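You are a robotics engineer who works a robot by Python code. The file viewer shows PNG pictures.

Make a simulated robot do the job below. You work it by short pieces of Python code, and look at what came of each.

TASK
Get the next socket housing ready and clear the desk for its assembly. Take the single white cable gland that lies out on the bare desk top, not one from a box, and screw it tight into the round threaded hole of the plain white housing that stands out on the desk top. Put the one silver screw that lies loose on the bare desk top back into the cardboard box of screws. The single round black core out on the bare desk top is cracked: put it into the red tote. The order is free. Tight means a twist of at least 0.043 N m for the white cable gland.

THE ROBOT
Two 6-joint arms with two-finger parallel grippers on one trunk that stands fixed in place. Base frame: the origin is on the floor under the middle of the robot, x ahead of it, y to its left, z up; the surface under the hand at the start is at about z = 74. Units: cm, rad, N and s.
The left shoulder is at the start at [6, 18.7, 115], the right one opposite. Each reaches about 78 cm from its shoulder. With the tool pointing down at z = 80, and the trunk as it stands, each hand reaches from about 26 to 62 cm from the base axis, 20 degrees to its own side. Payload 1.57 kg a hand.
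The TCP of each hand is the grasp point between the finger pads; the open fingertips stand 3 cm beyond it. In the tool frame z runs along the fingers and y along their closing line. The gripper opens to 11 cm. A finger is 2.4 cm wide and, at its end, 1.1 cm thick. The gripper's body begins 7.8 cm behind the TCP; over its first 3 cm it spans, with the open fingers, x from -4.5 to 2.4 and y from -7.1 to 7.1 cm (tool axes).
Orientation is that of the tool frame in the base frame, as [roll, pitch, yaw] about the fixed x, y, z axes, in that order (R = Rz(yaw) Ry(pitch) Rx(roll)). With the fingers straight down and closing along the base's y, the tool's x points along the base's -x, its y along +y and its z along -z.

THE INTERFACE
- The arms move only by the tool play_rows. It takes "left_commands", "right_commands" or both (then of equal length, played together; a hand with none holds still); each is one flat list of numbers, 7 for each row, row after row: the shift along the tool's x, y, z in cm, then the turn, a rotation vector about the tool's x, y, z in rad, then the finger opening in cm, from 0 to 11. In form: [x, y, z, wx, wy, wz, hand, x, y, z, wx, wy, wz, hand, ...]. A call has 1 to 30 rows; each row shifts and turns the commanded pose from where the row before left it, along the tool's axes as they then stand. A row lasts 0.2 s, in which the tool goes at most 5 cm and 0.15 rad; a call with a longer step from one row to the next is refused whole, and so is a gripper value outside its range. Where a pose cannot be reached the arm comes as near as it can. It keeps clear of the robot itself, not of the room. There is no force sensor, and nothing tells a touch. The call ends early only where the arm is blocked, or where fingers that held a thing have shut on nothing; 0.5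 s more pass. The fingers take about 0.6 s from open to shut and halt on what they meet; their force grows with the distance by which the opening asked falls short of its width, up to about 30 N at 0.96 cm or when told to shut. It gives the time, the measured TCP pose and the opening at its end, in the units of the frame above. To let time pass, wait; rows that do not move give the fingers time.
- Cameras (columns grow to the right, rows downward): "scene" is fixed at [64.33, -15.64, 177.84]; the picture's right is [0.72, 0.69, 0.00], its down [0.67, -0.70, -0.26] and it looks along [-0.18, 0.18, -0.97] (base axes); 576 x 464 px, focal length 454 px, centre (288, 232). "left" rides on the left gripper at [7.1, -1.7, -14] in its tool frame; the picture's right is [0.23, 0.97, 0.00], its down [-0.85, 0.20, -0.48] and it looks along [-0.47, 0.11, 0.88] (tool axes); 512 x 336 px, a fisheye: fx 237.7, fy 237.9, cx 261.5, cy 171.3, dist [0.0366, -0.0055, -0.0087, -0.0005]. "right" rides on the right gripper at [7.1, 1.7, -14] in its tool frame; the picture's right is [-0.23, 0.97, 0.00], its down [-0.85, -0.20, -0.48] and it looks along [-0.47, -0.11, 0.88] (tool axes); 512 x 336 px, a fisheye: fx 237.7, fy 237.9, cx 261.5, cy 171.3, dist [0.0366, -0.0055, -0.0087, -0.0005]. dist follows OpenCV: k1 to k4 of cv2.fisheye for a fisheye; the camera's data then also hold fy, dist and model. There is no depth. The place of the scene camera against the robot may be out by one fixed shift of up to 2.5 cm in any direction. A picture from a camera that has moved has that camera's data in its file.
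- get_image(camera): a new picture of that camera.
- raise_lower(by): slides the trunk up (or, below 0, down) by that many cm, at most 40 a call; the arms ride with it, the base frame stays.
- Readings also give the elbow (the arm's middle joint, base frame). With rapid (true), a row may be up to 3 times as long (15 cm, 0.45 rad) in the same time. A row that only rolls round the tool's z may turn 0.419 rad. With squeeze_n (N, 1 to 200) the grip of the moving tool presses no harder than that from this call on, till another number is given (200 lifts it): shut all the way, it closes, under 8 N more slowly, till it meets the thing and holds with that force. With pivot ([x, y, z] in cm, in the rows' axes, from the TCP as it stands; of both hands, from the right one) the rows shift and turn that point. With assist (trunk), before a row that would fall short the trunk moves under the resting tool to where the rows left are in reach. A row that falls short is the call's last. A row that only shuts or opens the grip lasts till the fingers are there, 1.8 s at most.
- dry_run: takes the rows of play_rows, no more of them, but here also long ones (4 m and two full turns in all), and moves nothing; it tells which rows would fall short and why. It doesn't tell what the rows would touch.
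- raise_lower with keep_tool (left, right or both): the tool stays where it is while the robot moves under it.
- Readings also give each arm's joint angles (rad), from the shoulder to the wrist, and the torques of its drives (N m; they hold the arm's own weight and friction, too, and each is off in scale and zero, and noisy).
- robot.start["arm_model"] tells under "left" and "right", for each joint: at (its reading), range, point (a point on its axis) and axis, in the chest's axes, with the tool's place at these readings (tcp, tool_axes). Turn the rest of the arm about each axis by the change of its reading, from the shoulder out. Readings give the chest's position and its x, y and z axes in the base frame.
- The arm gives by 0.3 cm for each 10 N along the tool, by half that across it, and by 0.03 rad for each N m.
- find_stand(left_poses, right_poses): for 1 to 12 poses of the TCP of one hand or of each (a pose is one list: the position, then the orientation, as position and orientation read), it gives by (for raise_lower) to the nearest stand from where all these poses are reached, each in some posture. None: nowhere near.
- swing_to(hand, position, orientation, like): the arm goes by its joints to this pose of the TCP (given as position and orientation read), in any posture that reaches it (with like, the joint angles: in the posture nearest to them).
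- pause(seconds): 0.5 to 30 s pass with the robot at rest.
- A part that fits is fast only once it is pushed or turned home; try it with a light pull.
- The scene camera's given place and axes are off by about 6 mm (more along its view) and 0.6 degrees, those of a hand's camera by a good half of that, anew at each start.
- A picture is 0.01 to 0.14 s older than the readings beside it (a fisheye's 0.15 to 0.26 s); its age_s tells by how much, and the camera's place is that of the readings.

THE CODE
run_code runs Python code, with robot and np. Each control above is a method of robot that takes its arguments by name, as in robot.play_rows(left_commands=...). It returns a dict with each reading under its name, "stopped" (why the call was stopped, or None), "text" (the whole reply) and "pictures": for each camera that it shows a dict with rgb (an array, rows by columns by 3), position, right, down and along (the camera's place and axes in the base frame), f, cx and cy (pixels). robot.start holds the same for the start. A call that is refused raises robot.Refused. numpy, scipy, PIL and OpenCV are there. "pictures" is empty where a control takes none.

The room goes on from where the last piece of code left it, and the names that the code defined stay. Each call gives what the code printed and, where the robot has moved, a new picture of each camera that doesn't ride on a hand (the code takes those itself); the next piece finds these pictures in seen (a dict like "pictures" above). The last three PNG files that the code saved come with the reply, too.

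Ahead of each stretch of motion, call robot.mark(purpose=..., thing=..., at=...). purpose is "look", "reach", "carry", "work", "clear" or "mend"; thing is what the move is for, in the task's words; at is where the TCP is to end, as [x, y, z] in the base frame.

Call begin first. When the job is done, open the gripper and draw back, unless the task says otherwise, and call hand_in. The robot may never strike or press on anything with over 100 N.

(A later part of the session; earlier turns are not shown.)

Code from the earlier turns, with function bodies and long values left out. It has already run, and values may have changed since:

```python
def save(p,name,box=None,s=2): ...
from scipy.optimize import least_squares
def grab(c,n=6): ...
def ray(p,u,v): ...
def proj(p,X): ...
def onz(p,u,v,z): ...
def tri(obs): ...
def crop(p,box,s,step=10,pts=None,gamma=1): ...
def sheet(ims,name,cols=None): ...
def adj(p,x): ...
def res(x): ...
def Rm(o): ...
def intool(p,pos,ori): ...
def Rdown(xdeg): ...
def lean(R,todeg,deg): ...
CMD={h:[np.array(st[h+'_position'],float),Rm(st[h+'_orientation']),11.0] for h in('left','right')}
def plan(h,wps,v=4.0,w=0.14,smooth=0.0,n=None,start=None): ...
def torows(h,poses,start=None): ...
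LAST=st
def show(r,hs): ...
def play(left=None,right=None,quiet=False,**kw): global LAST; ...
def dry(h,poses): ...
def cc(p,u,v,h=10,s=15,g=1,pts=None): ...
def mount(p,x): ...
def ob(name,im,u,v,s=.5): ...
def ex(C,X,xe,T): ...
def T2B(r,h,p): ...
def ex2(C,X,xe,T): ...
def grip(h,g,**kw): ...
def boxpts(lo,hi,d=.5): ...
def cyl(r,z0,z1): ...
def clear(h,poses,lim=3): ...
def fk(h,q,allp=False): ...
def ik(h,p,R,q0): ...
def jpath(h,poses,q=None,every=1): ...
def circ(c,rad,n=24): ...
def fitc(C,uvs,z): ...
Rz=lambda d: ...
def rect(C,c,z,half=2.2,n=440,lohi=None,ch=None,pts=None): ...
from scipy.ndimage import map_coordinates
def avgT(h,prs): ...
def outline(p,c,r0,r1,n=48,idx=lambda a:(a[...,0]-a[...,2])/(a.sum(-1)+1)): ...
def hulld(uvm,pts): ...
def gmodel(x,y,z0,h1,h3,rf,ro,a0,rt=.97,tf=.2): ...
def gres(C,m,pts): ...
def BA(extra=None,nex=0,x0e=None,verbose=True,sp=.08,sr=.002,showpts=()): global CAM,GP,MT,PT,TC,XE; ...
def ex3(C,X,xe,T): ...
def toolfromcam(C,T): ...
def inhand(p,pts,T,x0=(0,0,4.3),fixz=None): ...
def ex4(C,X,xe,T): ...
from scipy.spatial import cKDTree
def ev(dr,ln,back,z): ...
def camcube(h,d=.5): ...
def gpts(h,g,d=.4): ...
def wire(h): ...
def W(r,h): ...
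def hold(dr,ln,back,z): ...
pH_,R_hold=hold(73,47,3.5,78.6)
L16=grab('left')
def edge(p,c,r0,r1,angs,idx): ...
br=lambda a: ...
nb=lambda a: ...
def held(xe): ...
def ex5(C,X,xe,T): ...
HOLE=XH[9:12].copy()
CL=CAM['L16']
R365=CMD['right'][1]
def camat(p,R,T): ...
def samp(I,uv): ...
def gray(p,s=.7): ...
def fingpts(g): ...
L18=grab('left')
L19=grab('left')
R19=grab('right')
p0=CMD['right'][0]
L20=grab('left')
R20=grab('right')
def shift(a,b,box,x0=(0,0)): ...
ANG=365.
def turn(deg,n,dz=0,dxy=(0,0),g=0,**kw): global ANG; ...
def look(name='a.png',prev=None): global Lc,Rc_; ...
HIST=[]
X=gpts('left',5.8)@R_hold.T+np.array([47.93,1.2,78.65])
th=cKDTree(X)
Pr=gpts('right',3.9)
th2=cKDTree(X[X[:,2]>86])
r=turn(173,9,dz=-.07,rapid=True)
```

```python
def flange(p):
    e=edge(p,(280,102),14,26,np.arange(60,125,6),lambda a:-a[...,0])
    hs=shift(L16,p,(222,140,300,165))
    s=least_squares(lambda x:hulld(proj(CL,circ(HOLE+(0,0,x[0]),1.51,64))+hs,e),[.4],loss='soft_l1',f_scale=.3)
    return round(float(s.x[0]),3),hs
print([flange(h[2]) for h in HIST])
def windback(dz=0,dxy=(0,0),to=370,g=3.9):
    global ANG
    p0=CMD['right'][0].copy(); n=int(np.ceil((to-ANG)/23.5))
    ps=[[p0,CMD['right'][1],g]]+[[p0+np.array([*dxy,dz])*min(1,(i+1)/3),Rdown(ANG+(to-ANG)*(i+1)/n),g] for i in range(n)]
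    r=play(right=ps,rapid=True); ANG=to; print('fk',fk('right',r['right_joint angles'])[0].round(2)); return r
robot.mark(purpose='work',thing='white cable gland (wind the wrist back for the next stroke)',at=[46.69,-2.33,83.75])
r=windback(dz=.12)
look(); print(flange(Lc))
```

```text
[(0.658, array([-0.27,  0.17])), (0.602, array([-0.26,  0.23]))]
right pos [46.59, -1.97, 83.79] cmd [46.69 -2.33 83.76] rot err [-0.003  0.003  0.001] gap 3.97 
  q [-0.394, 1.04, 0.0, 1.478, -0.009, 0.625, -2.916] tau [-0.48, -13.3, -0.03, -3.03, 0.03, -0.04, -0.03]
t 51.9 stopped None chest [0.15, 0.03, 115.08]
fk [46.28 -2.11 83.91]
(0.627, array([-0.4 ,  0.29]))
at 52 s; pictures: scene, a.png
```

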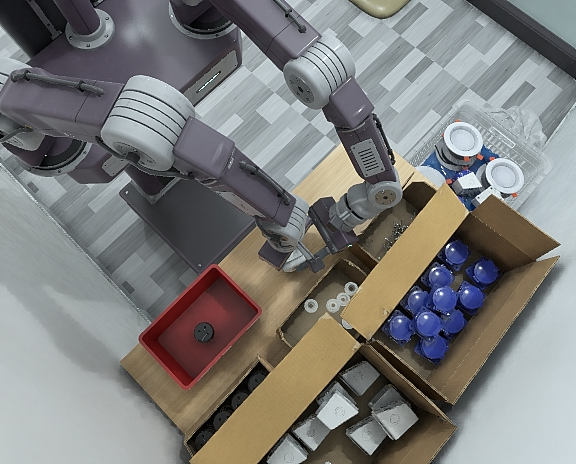

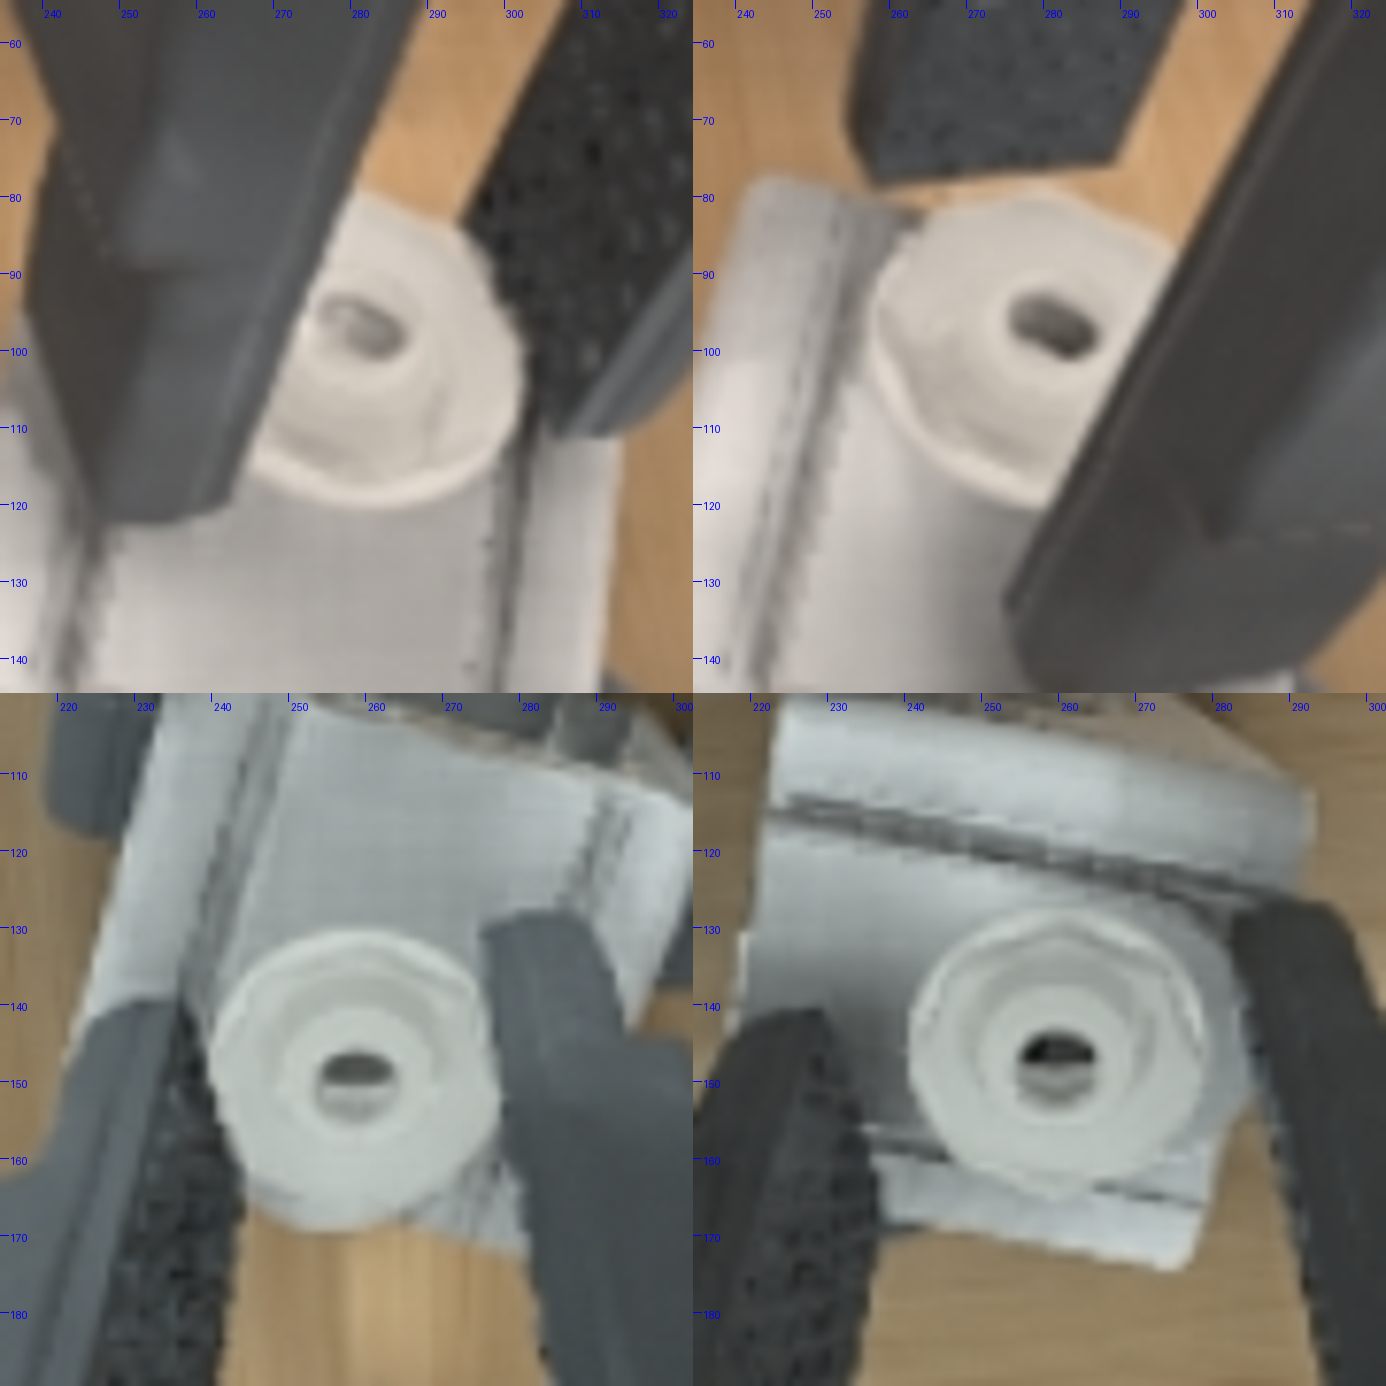

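```python
def stroke(dxy=(0,0),dz0=0,dz=-.15,deg=270,n=13,sq=6):
    global ANG
    p0=CMD['right'][0]+np.array([*dxy,dz0]); R=CMD['right'][1]
    ps=([[p0,R,3.5]] if np.abs([*dxy,dz0]).max()>0 else [])+[[p0,R,0]]+[[p0+(0,0,dz*(i+1)/n),Rdown(ANG-deg*(i+1)/n),0] for i in range(n)]
    robot.mark(purpose='work',thing='white cable gland (screw it in)',at=ps[-1][0].round(2).tolist())
    r=play(right=ps,rapid=True,squeeze_n=sq); ANG-=deg
    print('ANG',ANG,'fk',fk('right',r['right_joint angles'])[0].round(2),'left tau',r['left_joint torques'],r['left_finger_gap']); return r
r=stroke(dxy=(.1,-.06))
look(prev=HIST[1][2:]); print(flange(Lc))
```

```text
right pos [46.72, -2.12, 83.69] cmd [46.79 -2.39 83.61] rot err [-0.     0.003 -0.001] gap 2.8 
  q [-0.387, 1.047, 0.0, 1.468, -0.003, 0.628, 1.789] tau [0.48, -12.17, -0.06, -2.99, -0.06, -0.07, 0.0]
t 56.1 stopped None chest [0.12, 0.04, 115.08]
ANG 100 fk [46.48 -2.27 83.78] left tau [-0.8, -12.54, -0.23, -2.83, 0.27, 0.98, 0.0] 5.79
(0.529, array([-0.24,  0.34]))
at 56 s; pictures: scene, a.png
```

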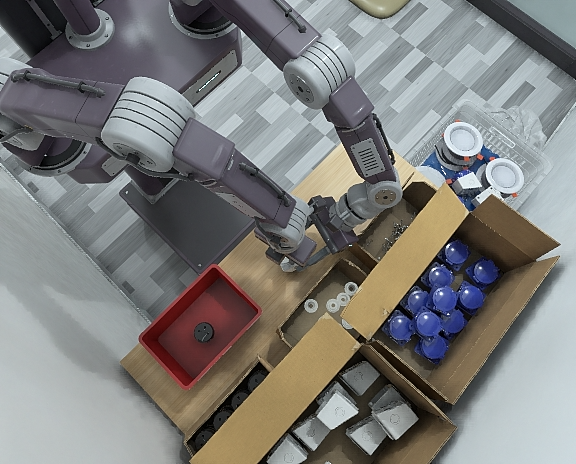

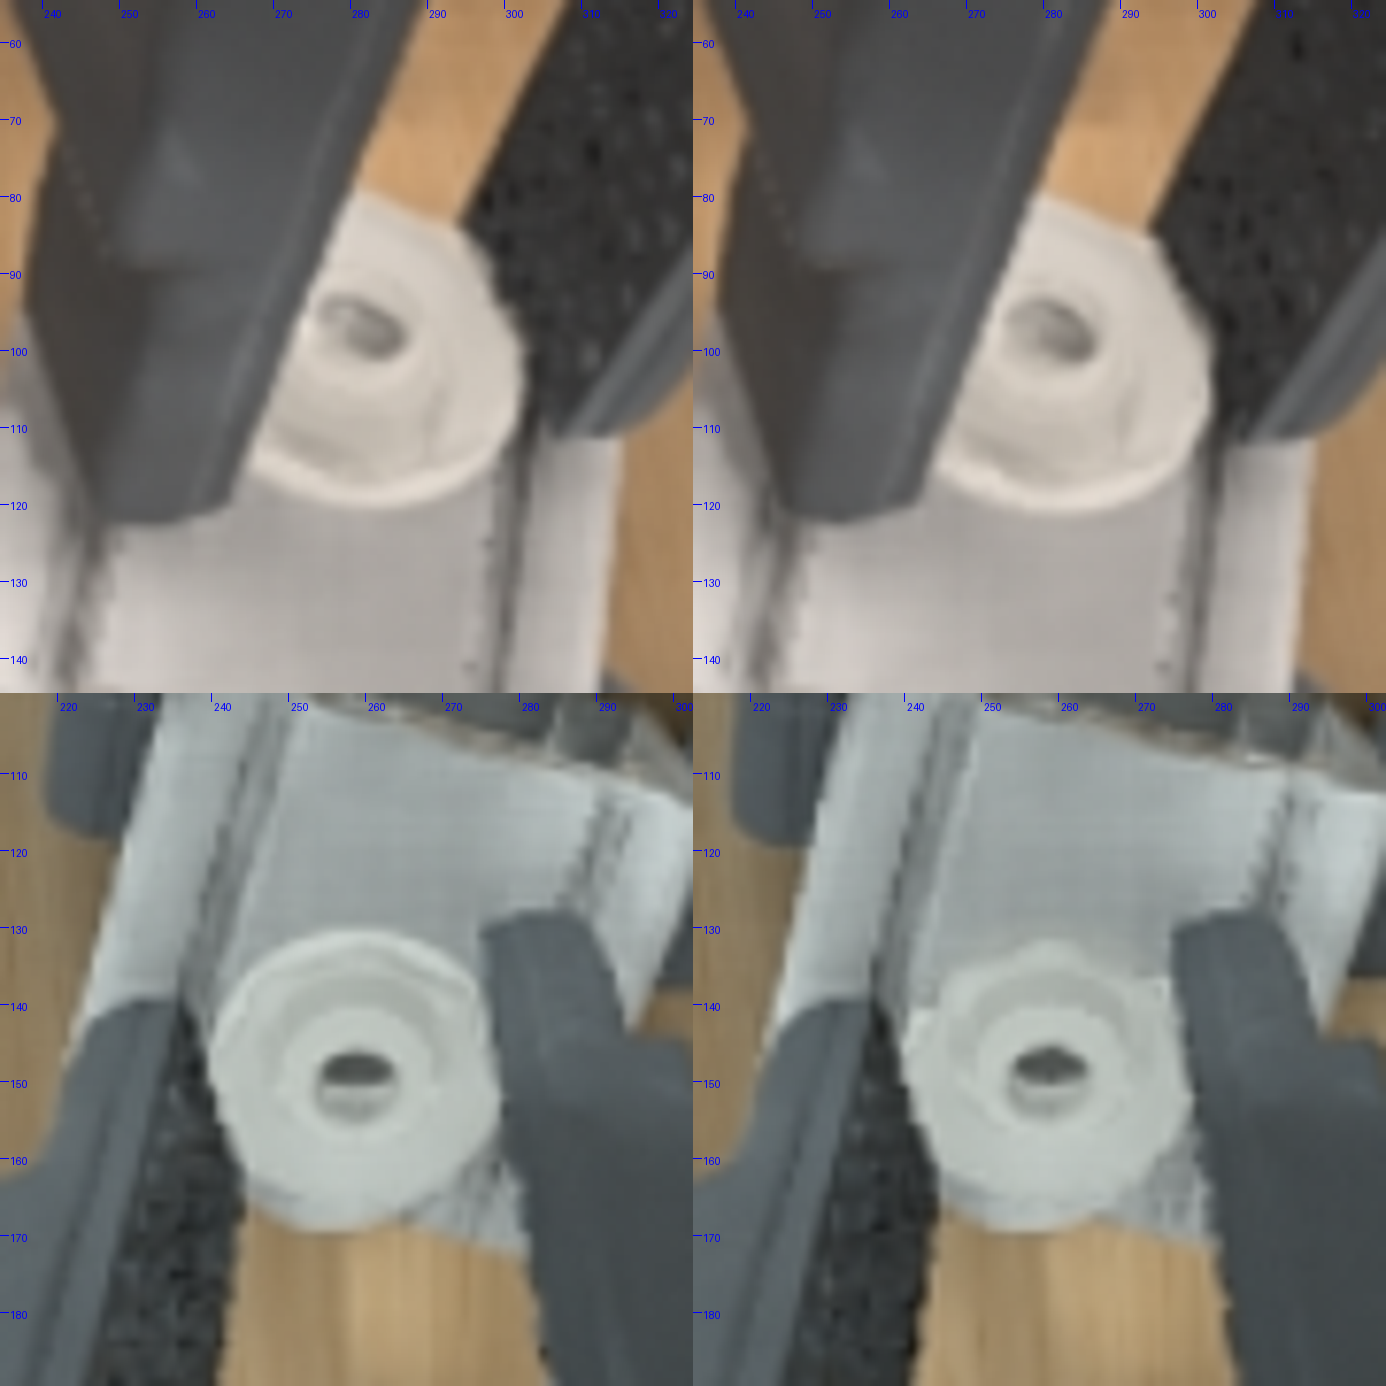

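```python
def cycle(dzb=.03,dz=-.13,dxy=(0,0),**kw):
    robot.mark(purpose='work',thing='white cable gland (wind the wrist back for the next stroke)',at=(CMD['right'][0]+(*dxy,dzb)).round(2).tolist())
    prev=(Lc,Rc_); windback(dz=dzb,dxy=dxy); OPEN.append((grab('left'),grab('right')))
    r=stroke(dz=dz,**kw); look(prev=prev); print('collar height',flange(Lc)); return r
OPEN=[HIST[2][2:]]
r=cycle(dxy=(-.02,.02))
sheet([crop(o[0],(245,65,315,135),8) for o in OPEN]+[crop(o[1],(223,110,293,180),8) for o in OPEN],'b.png',len(OPEN))
print(shift(OPEN[0][0],OPEN[1][0],(256,84,280,122)),proj(CL,HOLE+(0,0,.5))-proj(CL,HOLE+(0,0,1.5)))
```

```text
right pos [46.81, -2.11, 83.65] cmd [46.77 -2.37 83.64] rot err [-0.003  0.001  0.007] gap 3.91 
  q [-0.391, 1.042, 0.0, 1.473, -0.003, 0.627, -2.93] tau [-0.53, -13.68, 0.18, -2.9, -0.09, 0.05, 0.04]
t 59.4 stopped None chest [0.15, 0.03, 115.08]
fk [46.39 -2.11 83.91]
right pos [46.53, -2.18, 83.63] cmd [46.77 -2.37 83.51] rot err [-0.001  0.    -0.004] gap 2.8 
  q [-0.387, 1.045, 0.0, 1.475, 0.0, 0.62, 1.789] tau [-0.07, -13.4, 0.08, -2.67, 0.13, 0.25, -0.02]
t 63.5 stopped None chest [0.15, 0.03, 115.08]
ANG 100 fk [46.43 -2.25 83.75] left tau [-0.44, -12.87, -0.3, -2.95, 0.64, 0.35, 0.0] 5.79
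collar height (0.69, array([-0.22,  0.2 ]))
[-0.51  0.58] [-3.86395437  8.88685021]
at 63 s; pictures: scene, a.png, b.png
```

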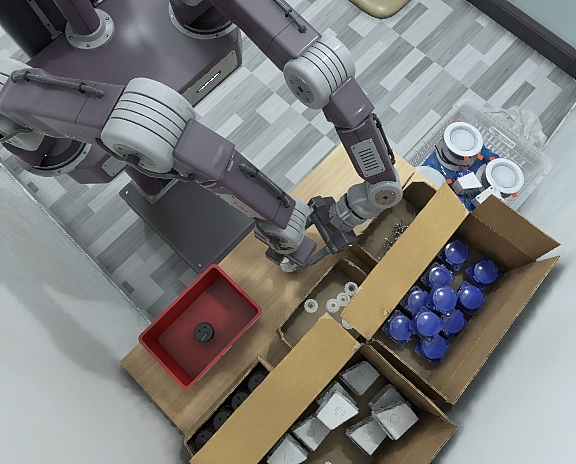

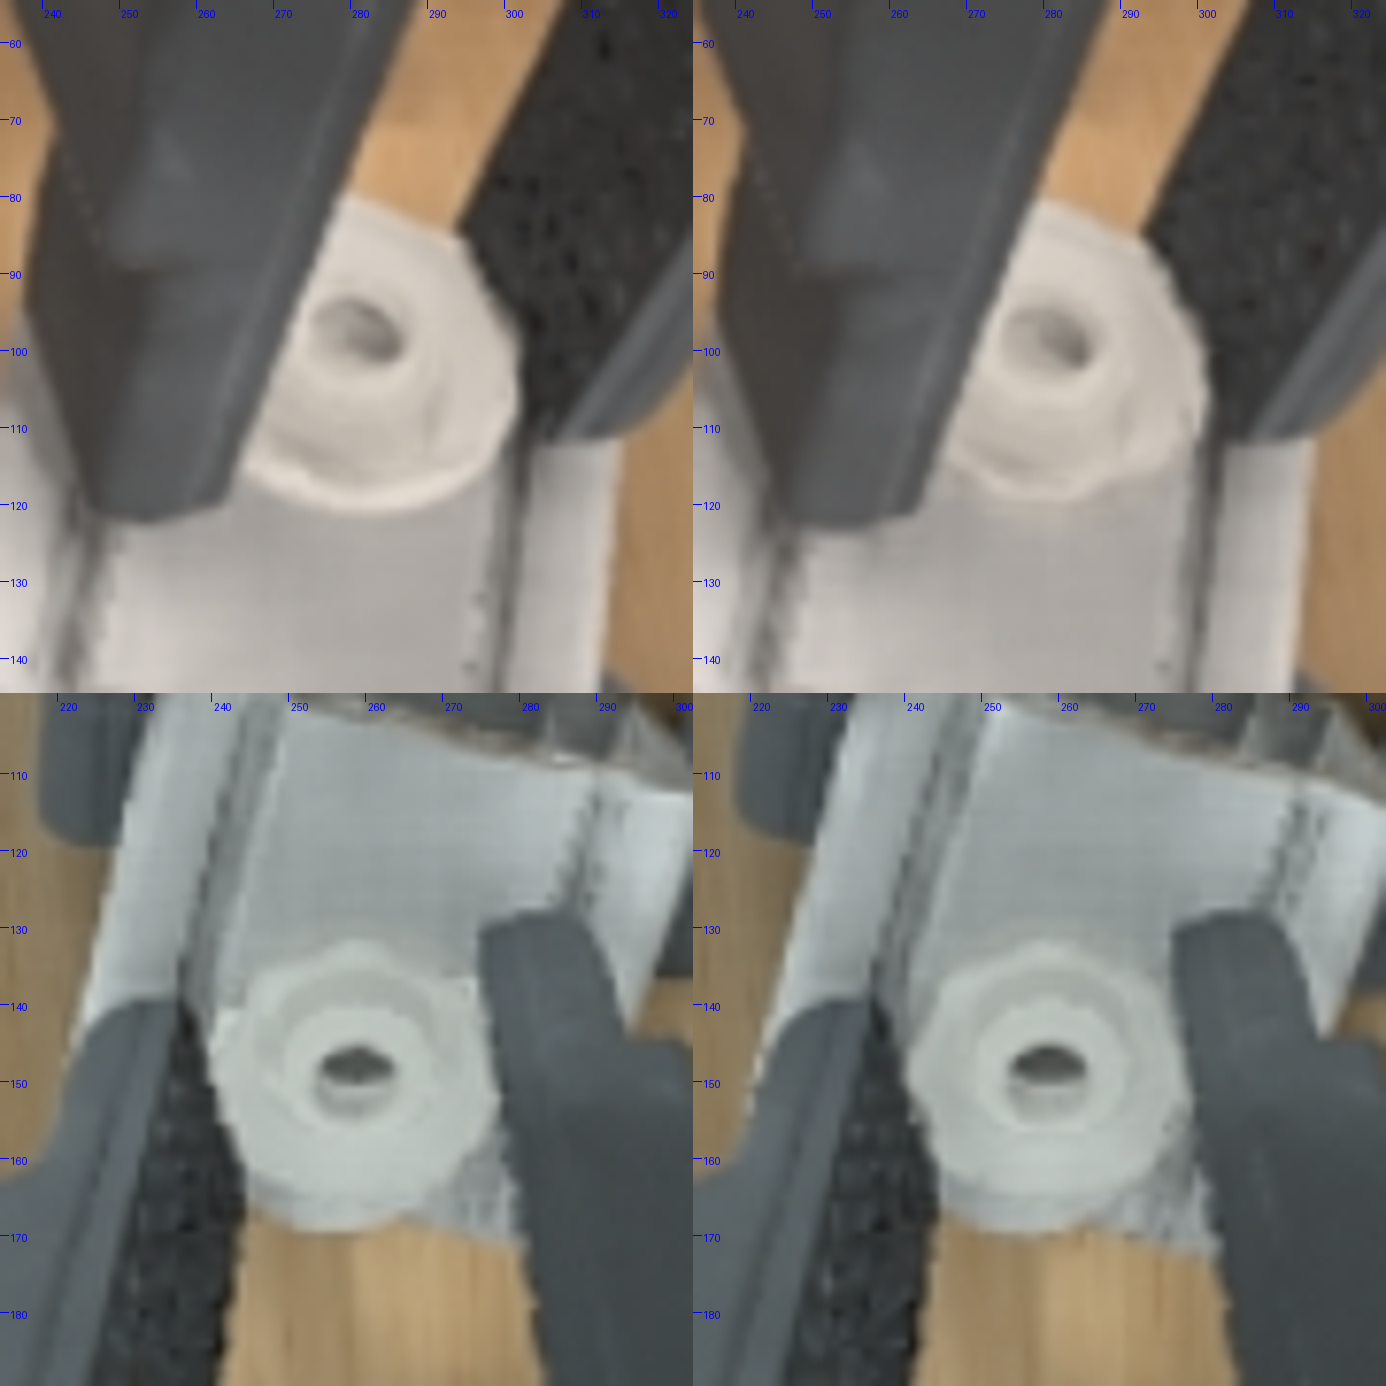

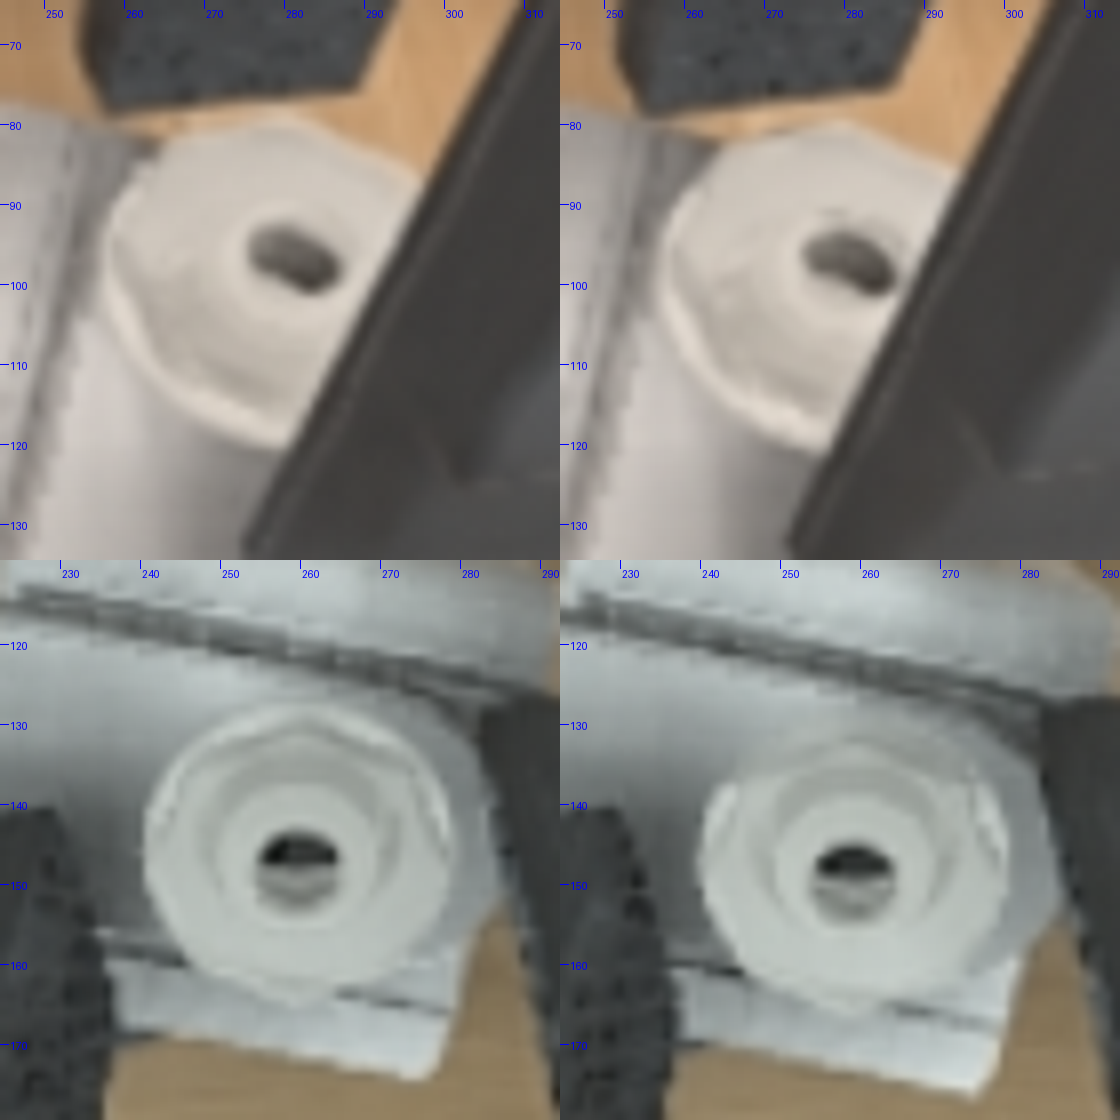

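```python
def topedge(p):
    I=gray(p,.5); out=[]
    for u in np.arange(280,288.1,1):
        v=np.arange(74,94,.05); s=map_coordinates(I,[v,np.full_like(v,u)],order=3); g=np.convolve(np.gradient(s),np.ones(31)/31,'same'); out.append(v[np.argmax(g)])
    hs=shift(L16,p,(222,140,300,165)); return round(float(np.mean(out)-hs[1]+.4*hs[0]),2)
print([(h[0],topedge(h[2])) for h in HIST],[topedge(o[0]) for o in OPEN])
d=proj(CL,HOLE+(-.6,-1.25,.6))-proj(CL,HOLE+(-.6,-1.25,1.6)); print(d,d[1]-.4*d[0])
```

```text
[(273.0, 78.77), (100.0, 80.04), (370, 76.29), (100, 80.81), (100, 81.52)] [76.29, 77.86]
[-3.96943491  9.23861403] 10.826387994859271
at 63 s; pictures: none, as the robot has not moved
```

```python
r=cycle(dzb=.0,dz=-.09,sq=4)
print([topedge(h[2]) for h in HIST if abs(h[0]-100)<1])
```

```text
right pos [46.7, -2.25, 83.53] cmd [46.77 -2.37 83.51] rot err [-0.005  0.     0.002] gap 3.93 
  q [-0.389, 1.047, 0.0, 1.475, -0.009, 0.62, -2.922] tau [-0.22, -12.97, 0.02, -3.15, 0.08, -0.07, -0.03]
t 66.7 stopped None chest [0.15, 0.03, 115.08]
fk [46.39 -2.3  83.66]
right pos [46.75, -2.25, 83.48] cmd [46.77 -2.37 83.42] rot err [-0.002 -0.006 -0.006] gap 2.81 
  q [-0.389, 1.045, 0.0, 1.48, -0.007, 0.609, 1.798] tau [-1.25, -13.82, 0.17, -2.7, 0.39, 0.09, -0.04]
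t 70.8 stopped None chest [0.16, 0.03, 115.08]
ANG 100 fk [46.48 -2.24 83.66] left tau [-0.72, -13.2, -0.27, -3.18, 1.01, 0.57, 0.06] 5.78
collar height (0.606, array([-0.2 ,  0.16]))
[80.04, 80.81, 81.52, 81.88]
at 71 s; pictures: scene, a.png
```

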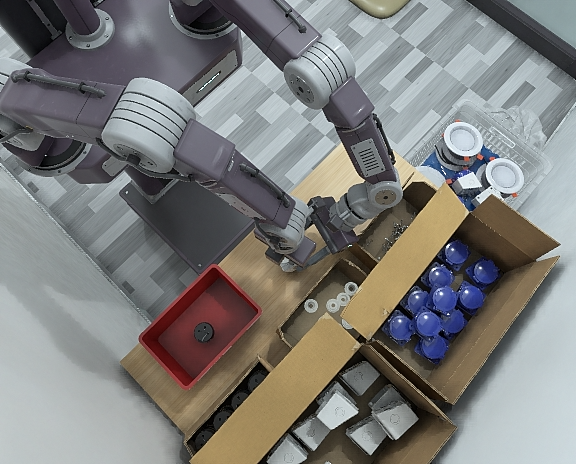

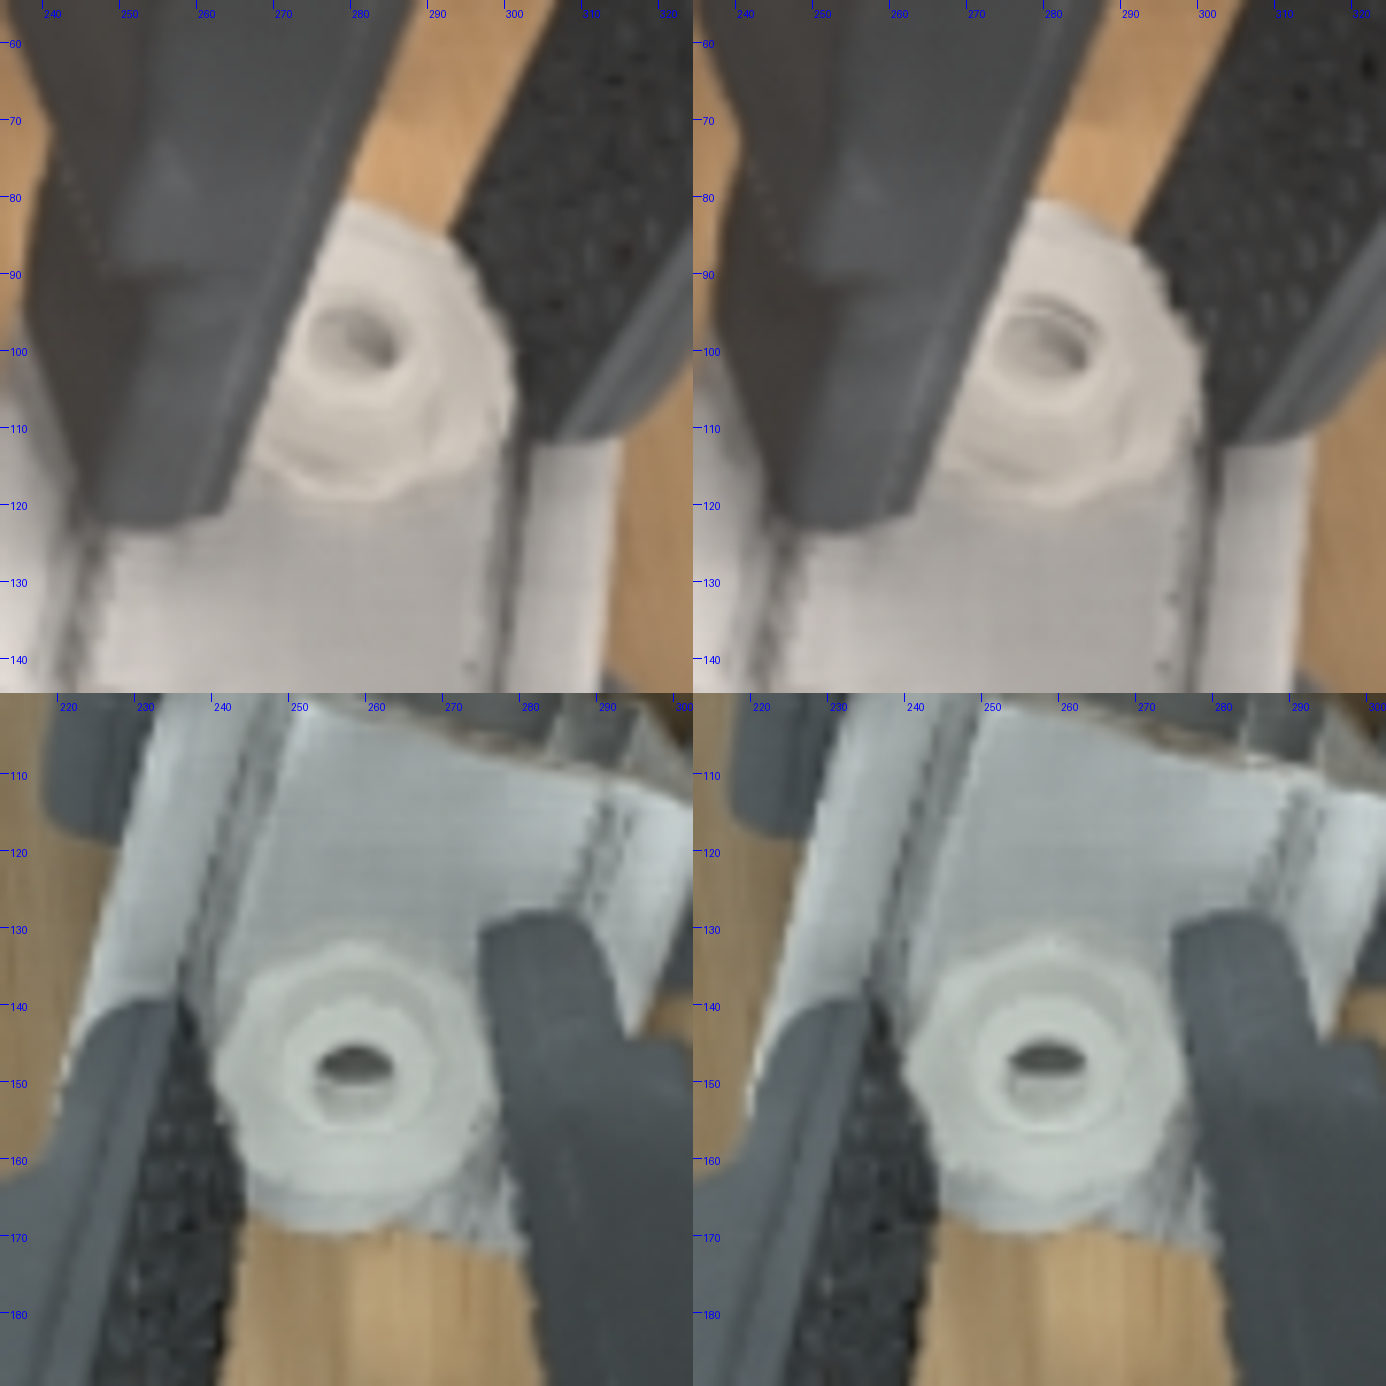

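```python
def enh(p,box,s,lo=None,hi=None,pts=None):
    a=p['rgb'][...,0].astype(float); b=a[box[1]:box[3],box[0]:box[2]]; hi=hi or np.percentile(b,99.5); lo=lo or hi*.72
    q=dict(p); q['rgb']=np.repeat(np.clip((a-lo)/(hi-lo)*255,0,255).astype(np.uint8)[...,None],3,-1); return crop(q,box,s,5,pts=pts)
Hs=[h for h in HIST if abs(h[0]-100)<1]
sheet([enh(h[2],(260,76,306,126),8) for h in Hs]+[enh(h[3],(236,122,282,172),8) for h in Hs]+[enh(o[0],(252,76,298,126),8) for o in OPEN],'a.png',4)
print([shift(a[2],b[2],(273,100,290,112)) for a,b in zip(Hs,Hs[1:])])
```

```text
[array([-0.24,  0.84]), array([-0.29,  0.82]), array([-0.32,  0.73])]
at 71 s; pictures: a.png
```

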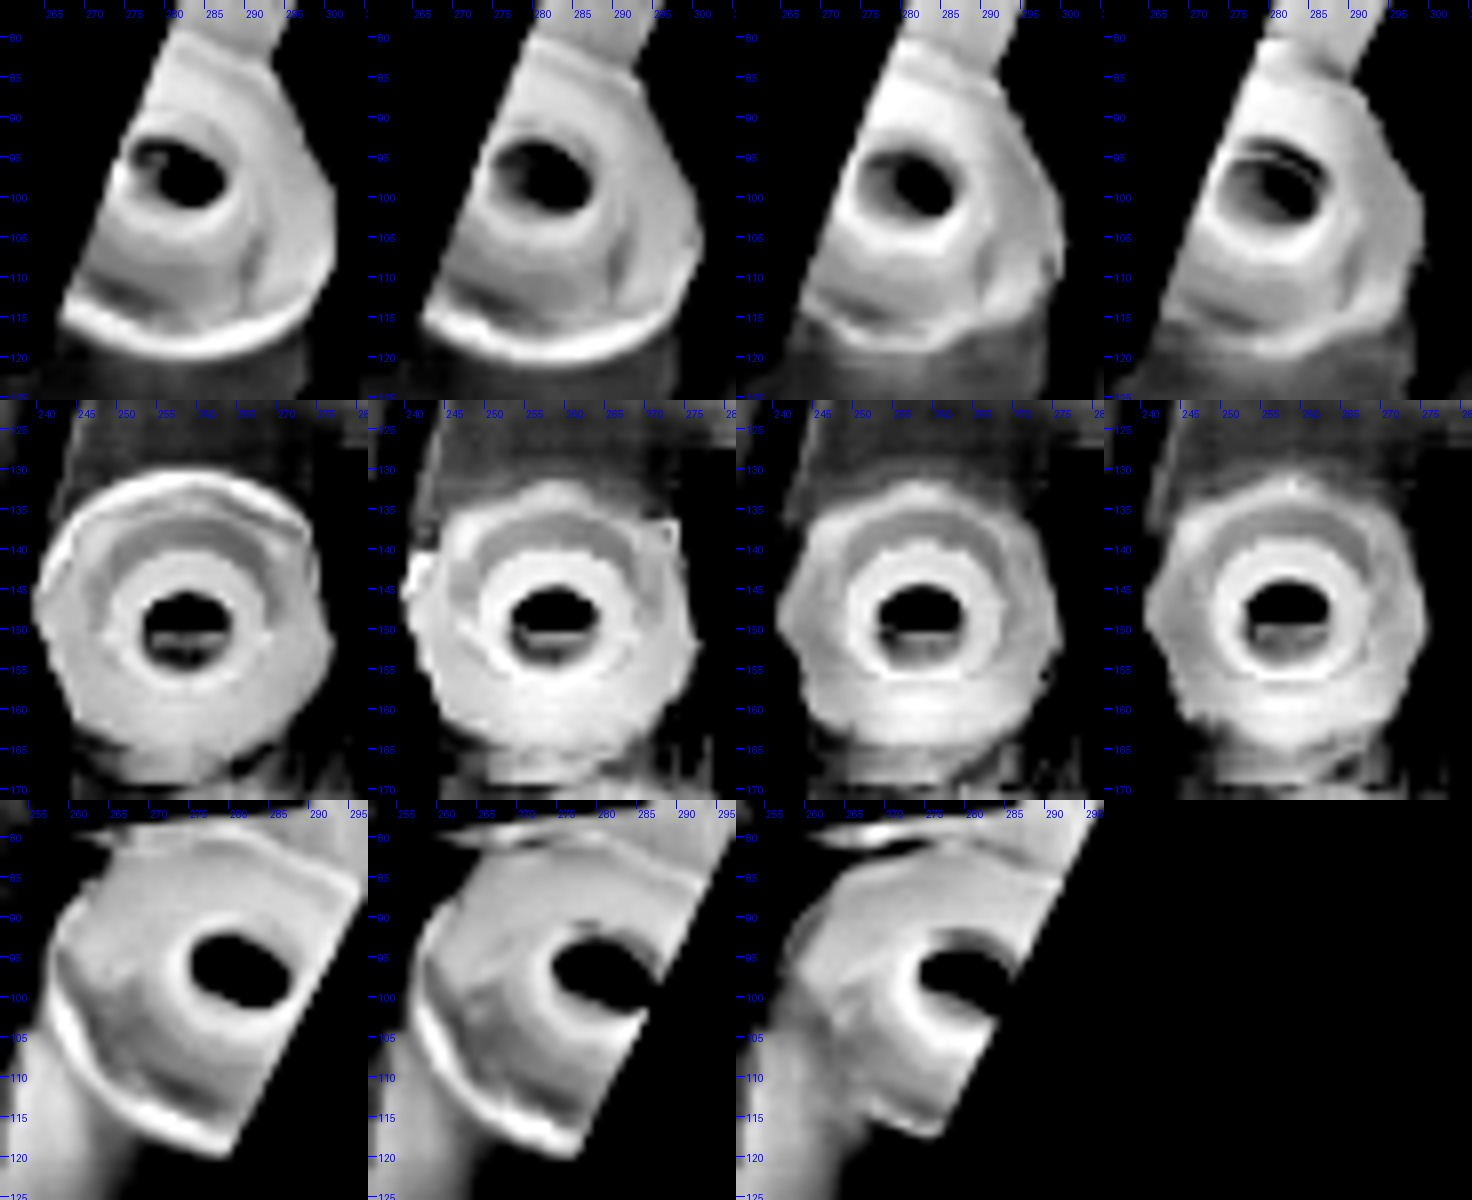

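```python
def report():
    Hs=[h for h in HIST if abs(h[0]-100)<1]
    print([shift(a[2],b[2],(273,101,290,113))-shift(a[2],b[2],(222,140,300,165)) for a,b in zip(Hs,Hs[1:])]); Hs=Hs[-4:]
    sheet([enh(h[2],(260,76,306,126),8) for h in Hs]+[enh(h[3],(236,122,282,172),8) for h in Hs]+[enh(o[0],(252,76,298,126),8) for o in OPEN[-4:]],'b.png',4)
r=cycle(dzb=-.02,dz=-.11,dxy=(0,-.02),sq=4); report()
```

```text
right pos [46.71, -2.19, 83.42] cmd [46.77 -2.39 83.4 ] rot err [-0.002 -0.     0.005] gap 3.9 
  q [-0.389, 1.049, 0.0, 1.475, -0.007, 0.618, -2.927] tau [-0.01, -13.79, 0.09, -2.83, 0.1, -0.1, 0.01]
t 74.1 stopped None chest [0.15, 0.03, 115.08]
fk [46.37 -2.28 83.57]
right pos [46.78, -2.16, 83.36] cmd [46.77 -2.39 83.29] rot err [-0.003  0.003 -0.003] gap 2.86 
  q [-0.387, 1.058, 0.0, 1.461, -0.002, 0.627, 1.787] tau [-1.25, -13.04, 0.1, -3.08, 0.23, -0.54, 0.03]
t 78.1 stopped None chest [0.13, 0.02, 115.08]
ANG 100 fk [46.46 -2.27 83.42] left tau [-1.09, -12.76, -0.3, -2.51, 0.59, 1.16, 0.06] 5.78
collar height (0.656, array([-0.15,  0.28]))
[array([-0.41,  0.72]), array([-0.29,  0.95]), array([-0.41,  0.77]), array([-0.66,  0.72])]
at 78 s; pictures: scene, a.png, b.png
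```

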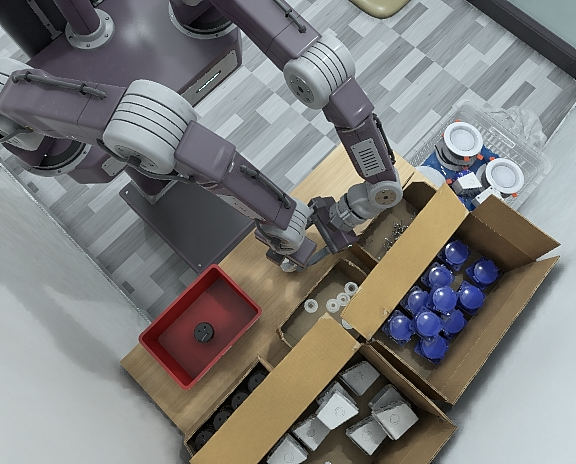

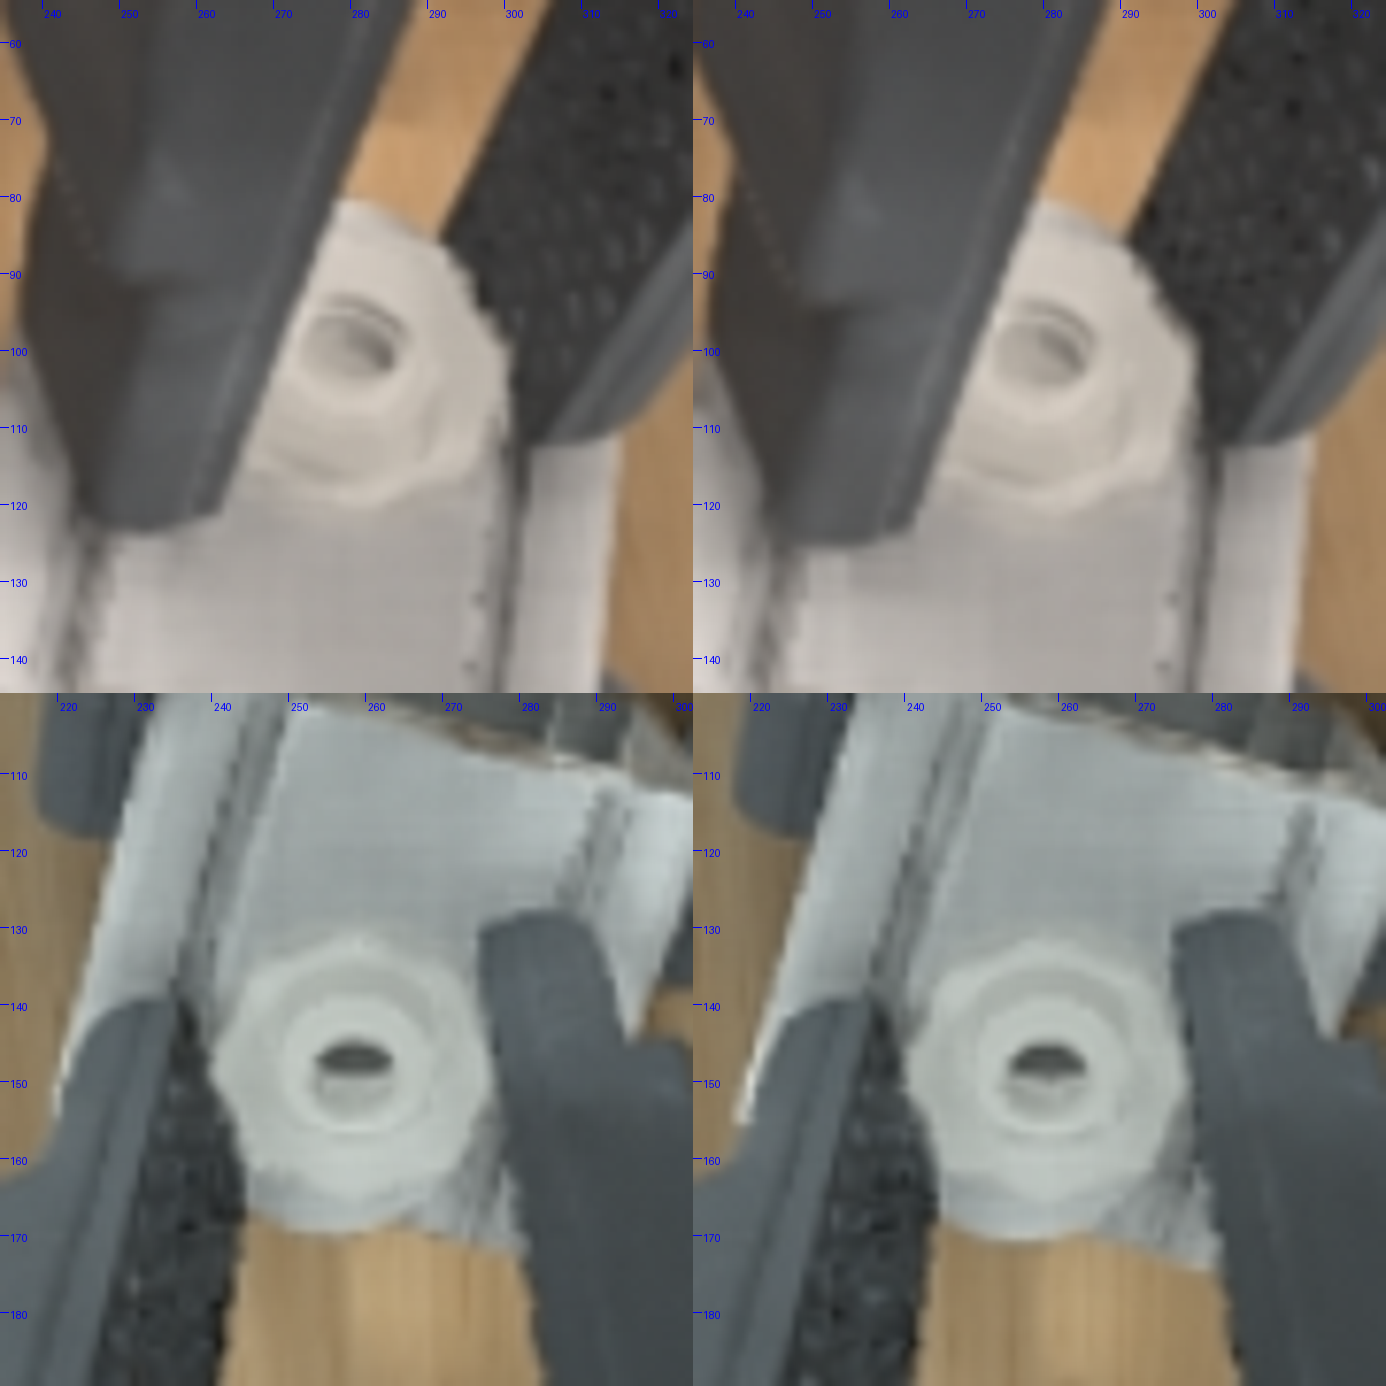

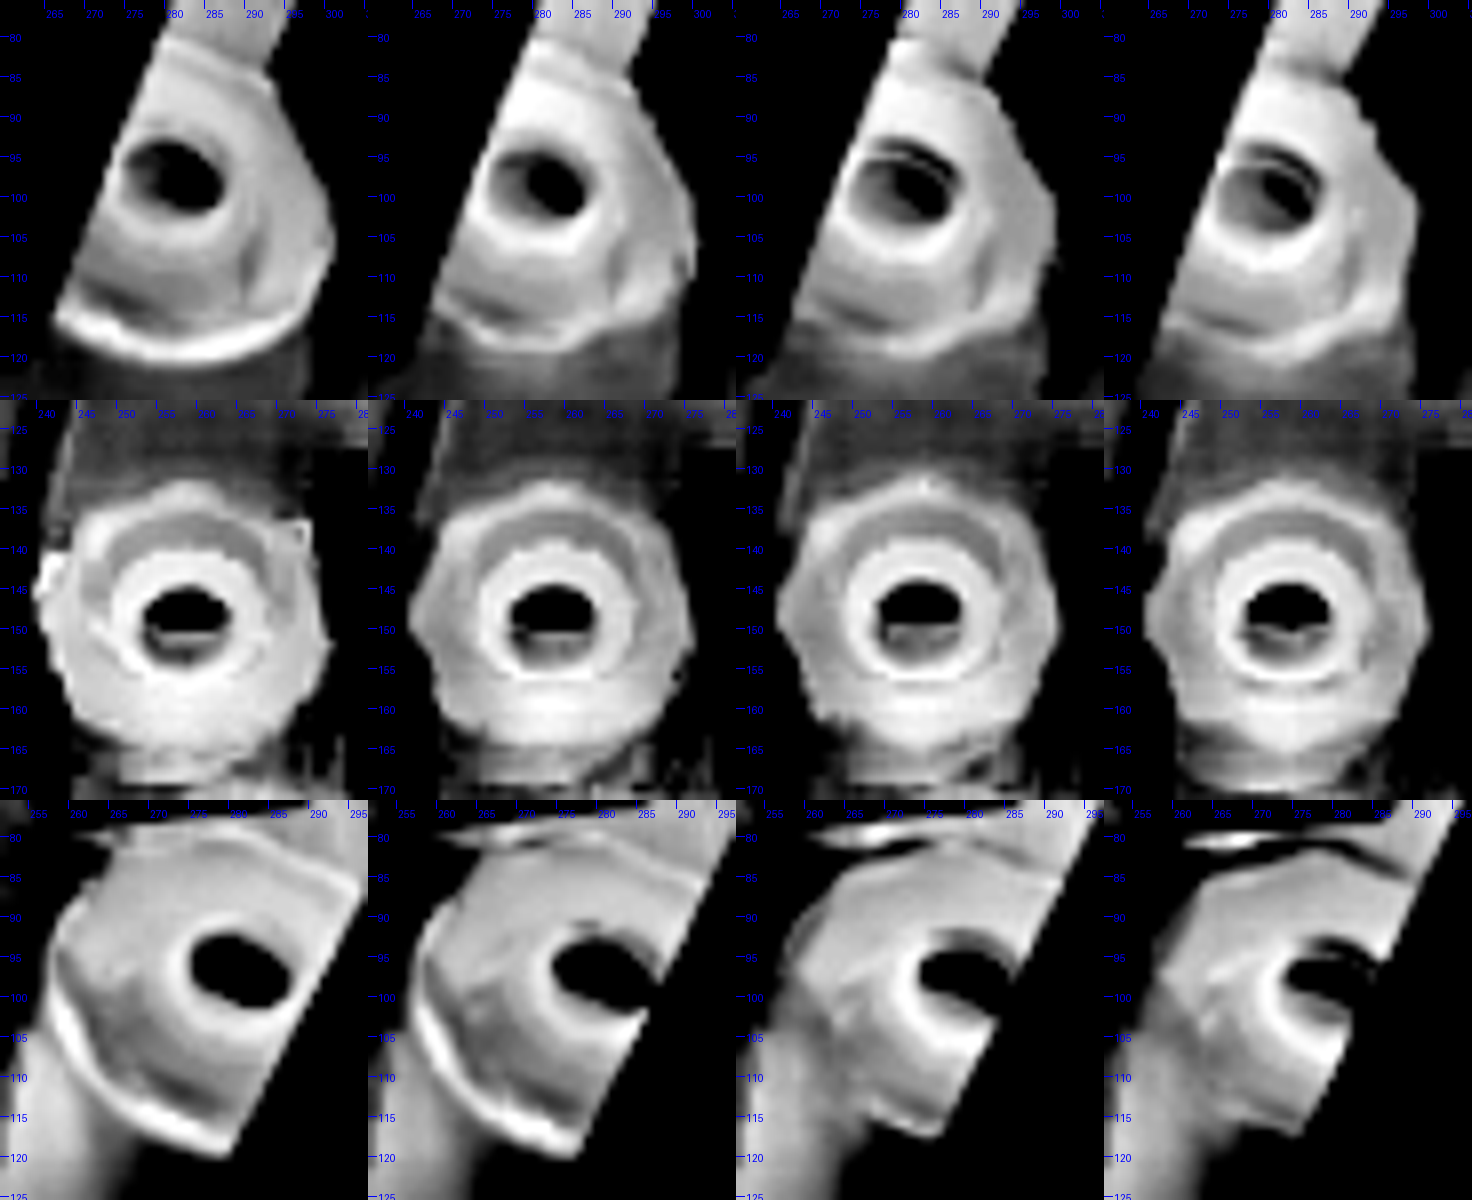

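```python
r=cycle(dzb=.06,dz=-.04,dxy=(0,-.02),sq=4,deg=90,n=6)
sheet([enh(h[2],(260,76,306,126),10) for h in HIST[-2:]]+[enh(h[3],(236,122,282,172),10) for h in HIST[-2:]],'b.png',2)
```

```text
right pos [46.82, -2.32, 83.27] cmd [46.77 -2.41 83.35] rot err [-0.003  0.002  0.005] gap 3.92 
  q [-0.386, 1.054, 0.0, 1.466, -0.002, 0.621, -2.934] tau [-0.23, -13.5, 0.04, -2.82, 0.01, -0.06, 0.04]
t 81.6 stopped None chest [0.15, 0.03, 115.08]
fk [46.53 -2.27 83.51]
right pos [46.76, -2.17, 83.16] cmd [46.77 -2.41 83.31] rot err [-0.006  0.001 -0.008] gap 2.81 
  q [-0.391, 1.056, 0.0, 1.466, -0.009, 0.62, -1.34] tau [-0.51, -13.61, 0.09, -3.48, 0.02, -0.12, 0.04]
t 84.3 stopped None chest [0.15, 0.03, 115.08]
ANG 280 fk [46.46 -2.18 83.42] left tau [-0.19, -12.6, -0.3, -2.59, 0.56, 0.8, 0.01] 5.78
collar height (0.616, array([-0.16,  0.36]))
at 84 s; pictures: scene, a.png, b.png
```

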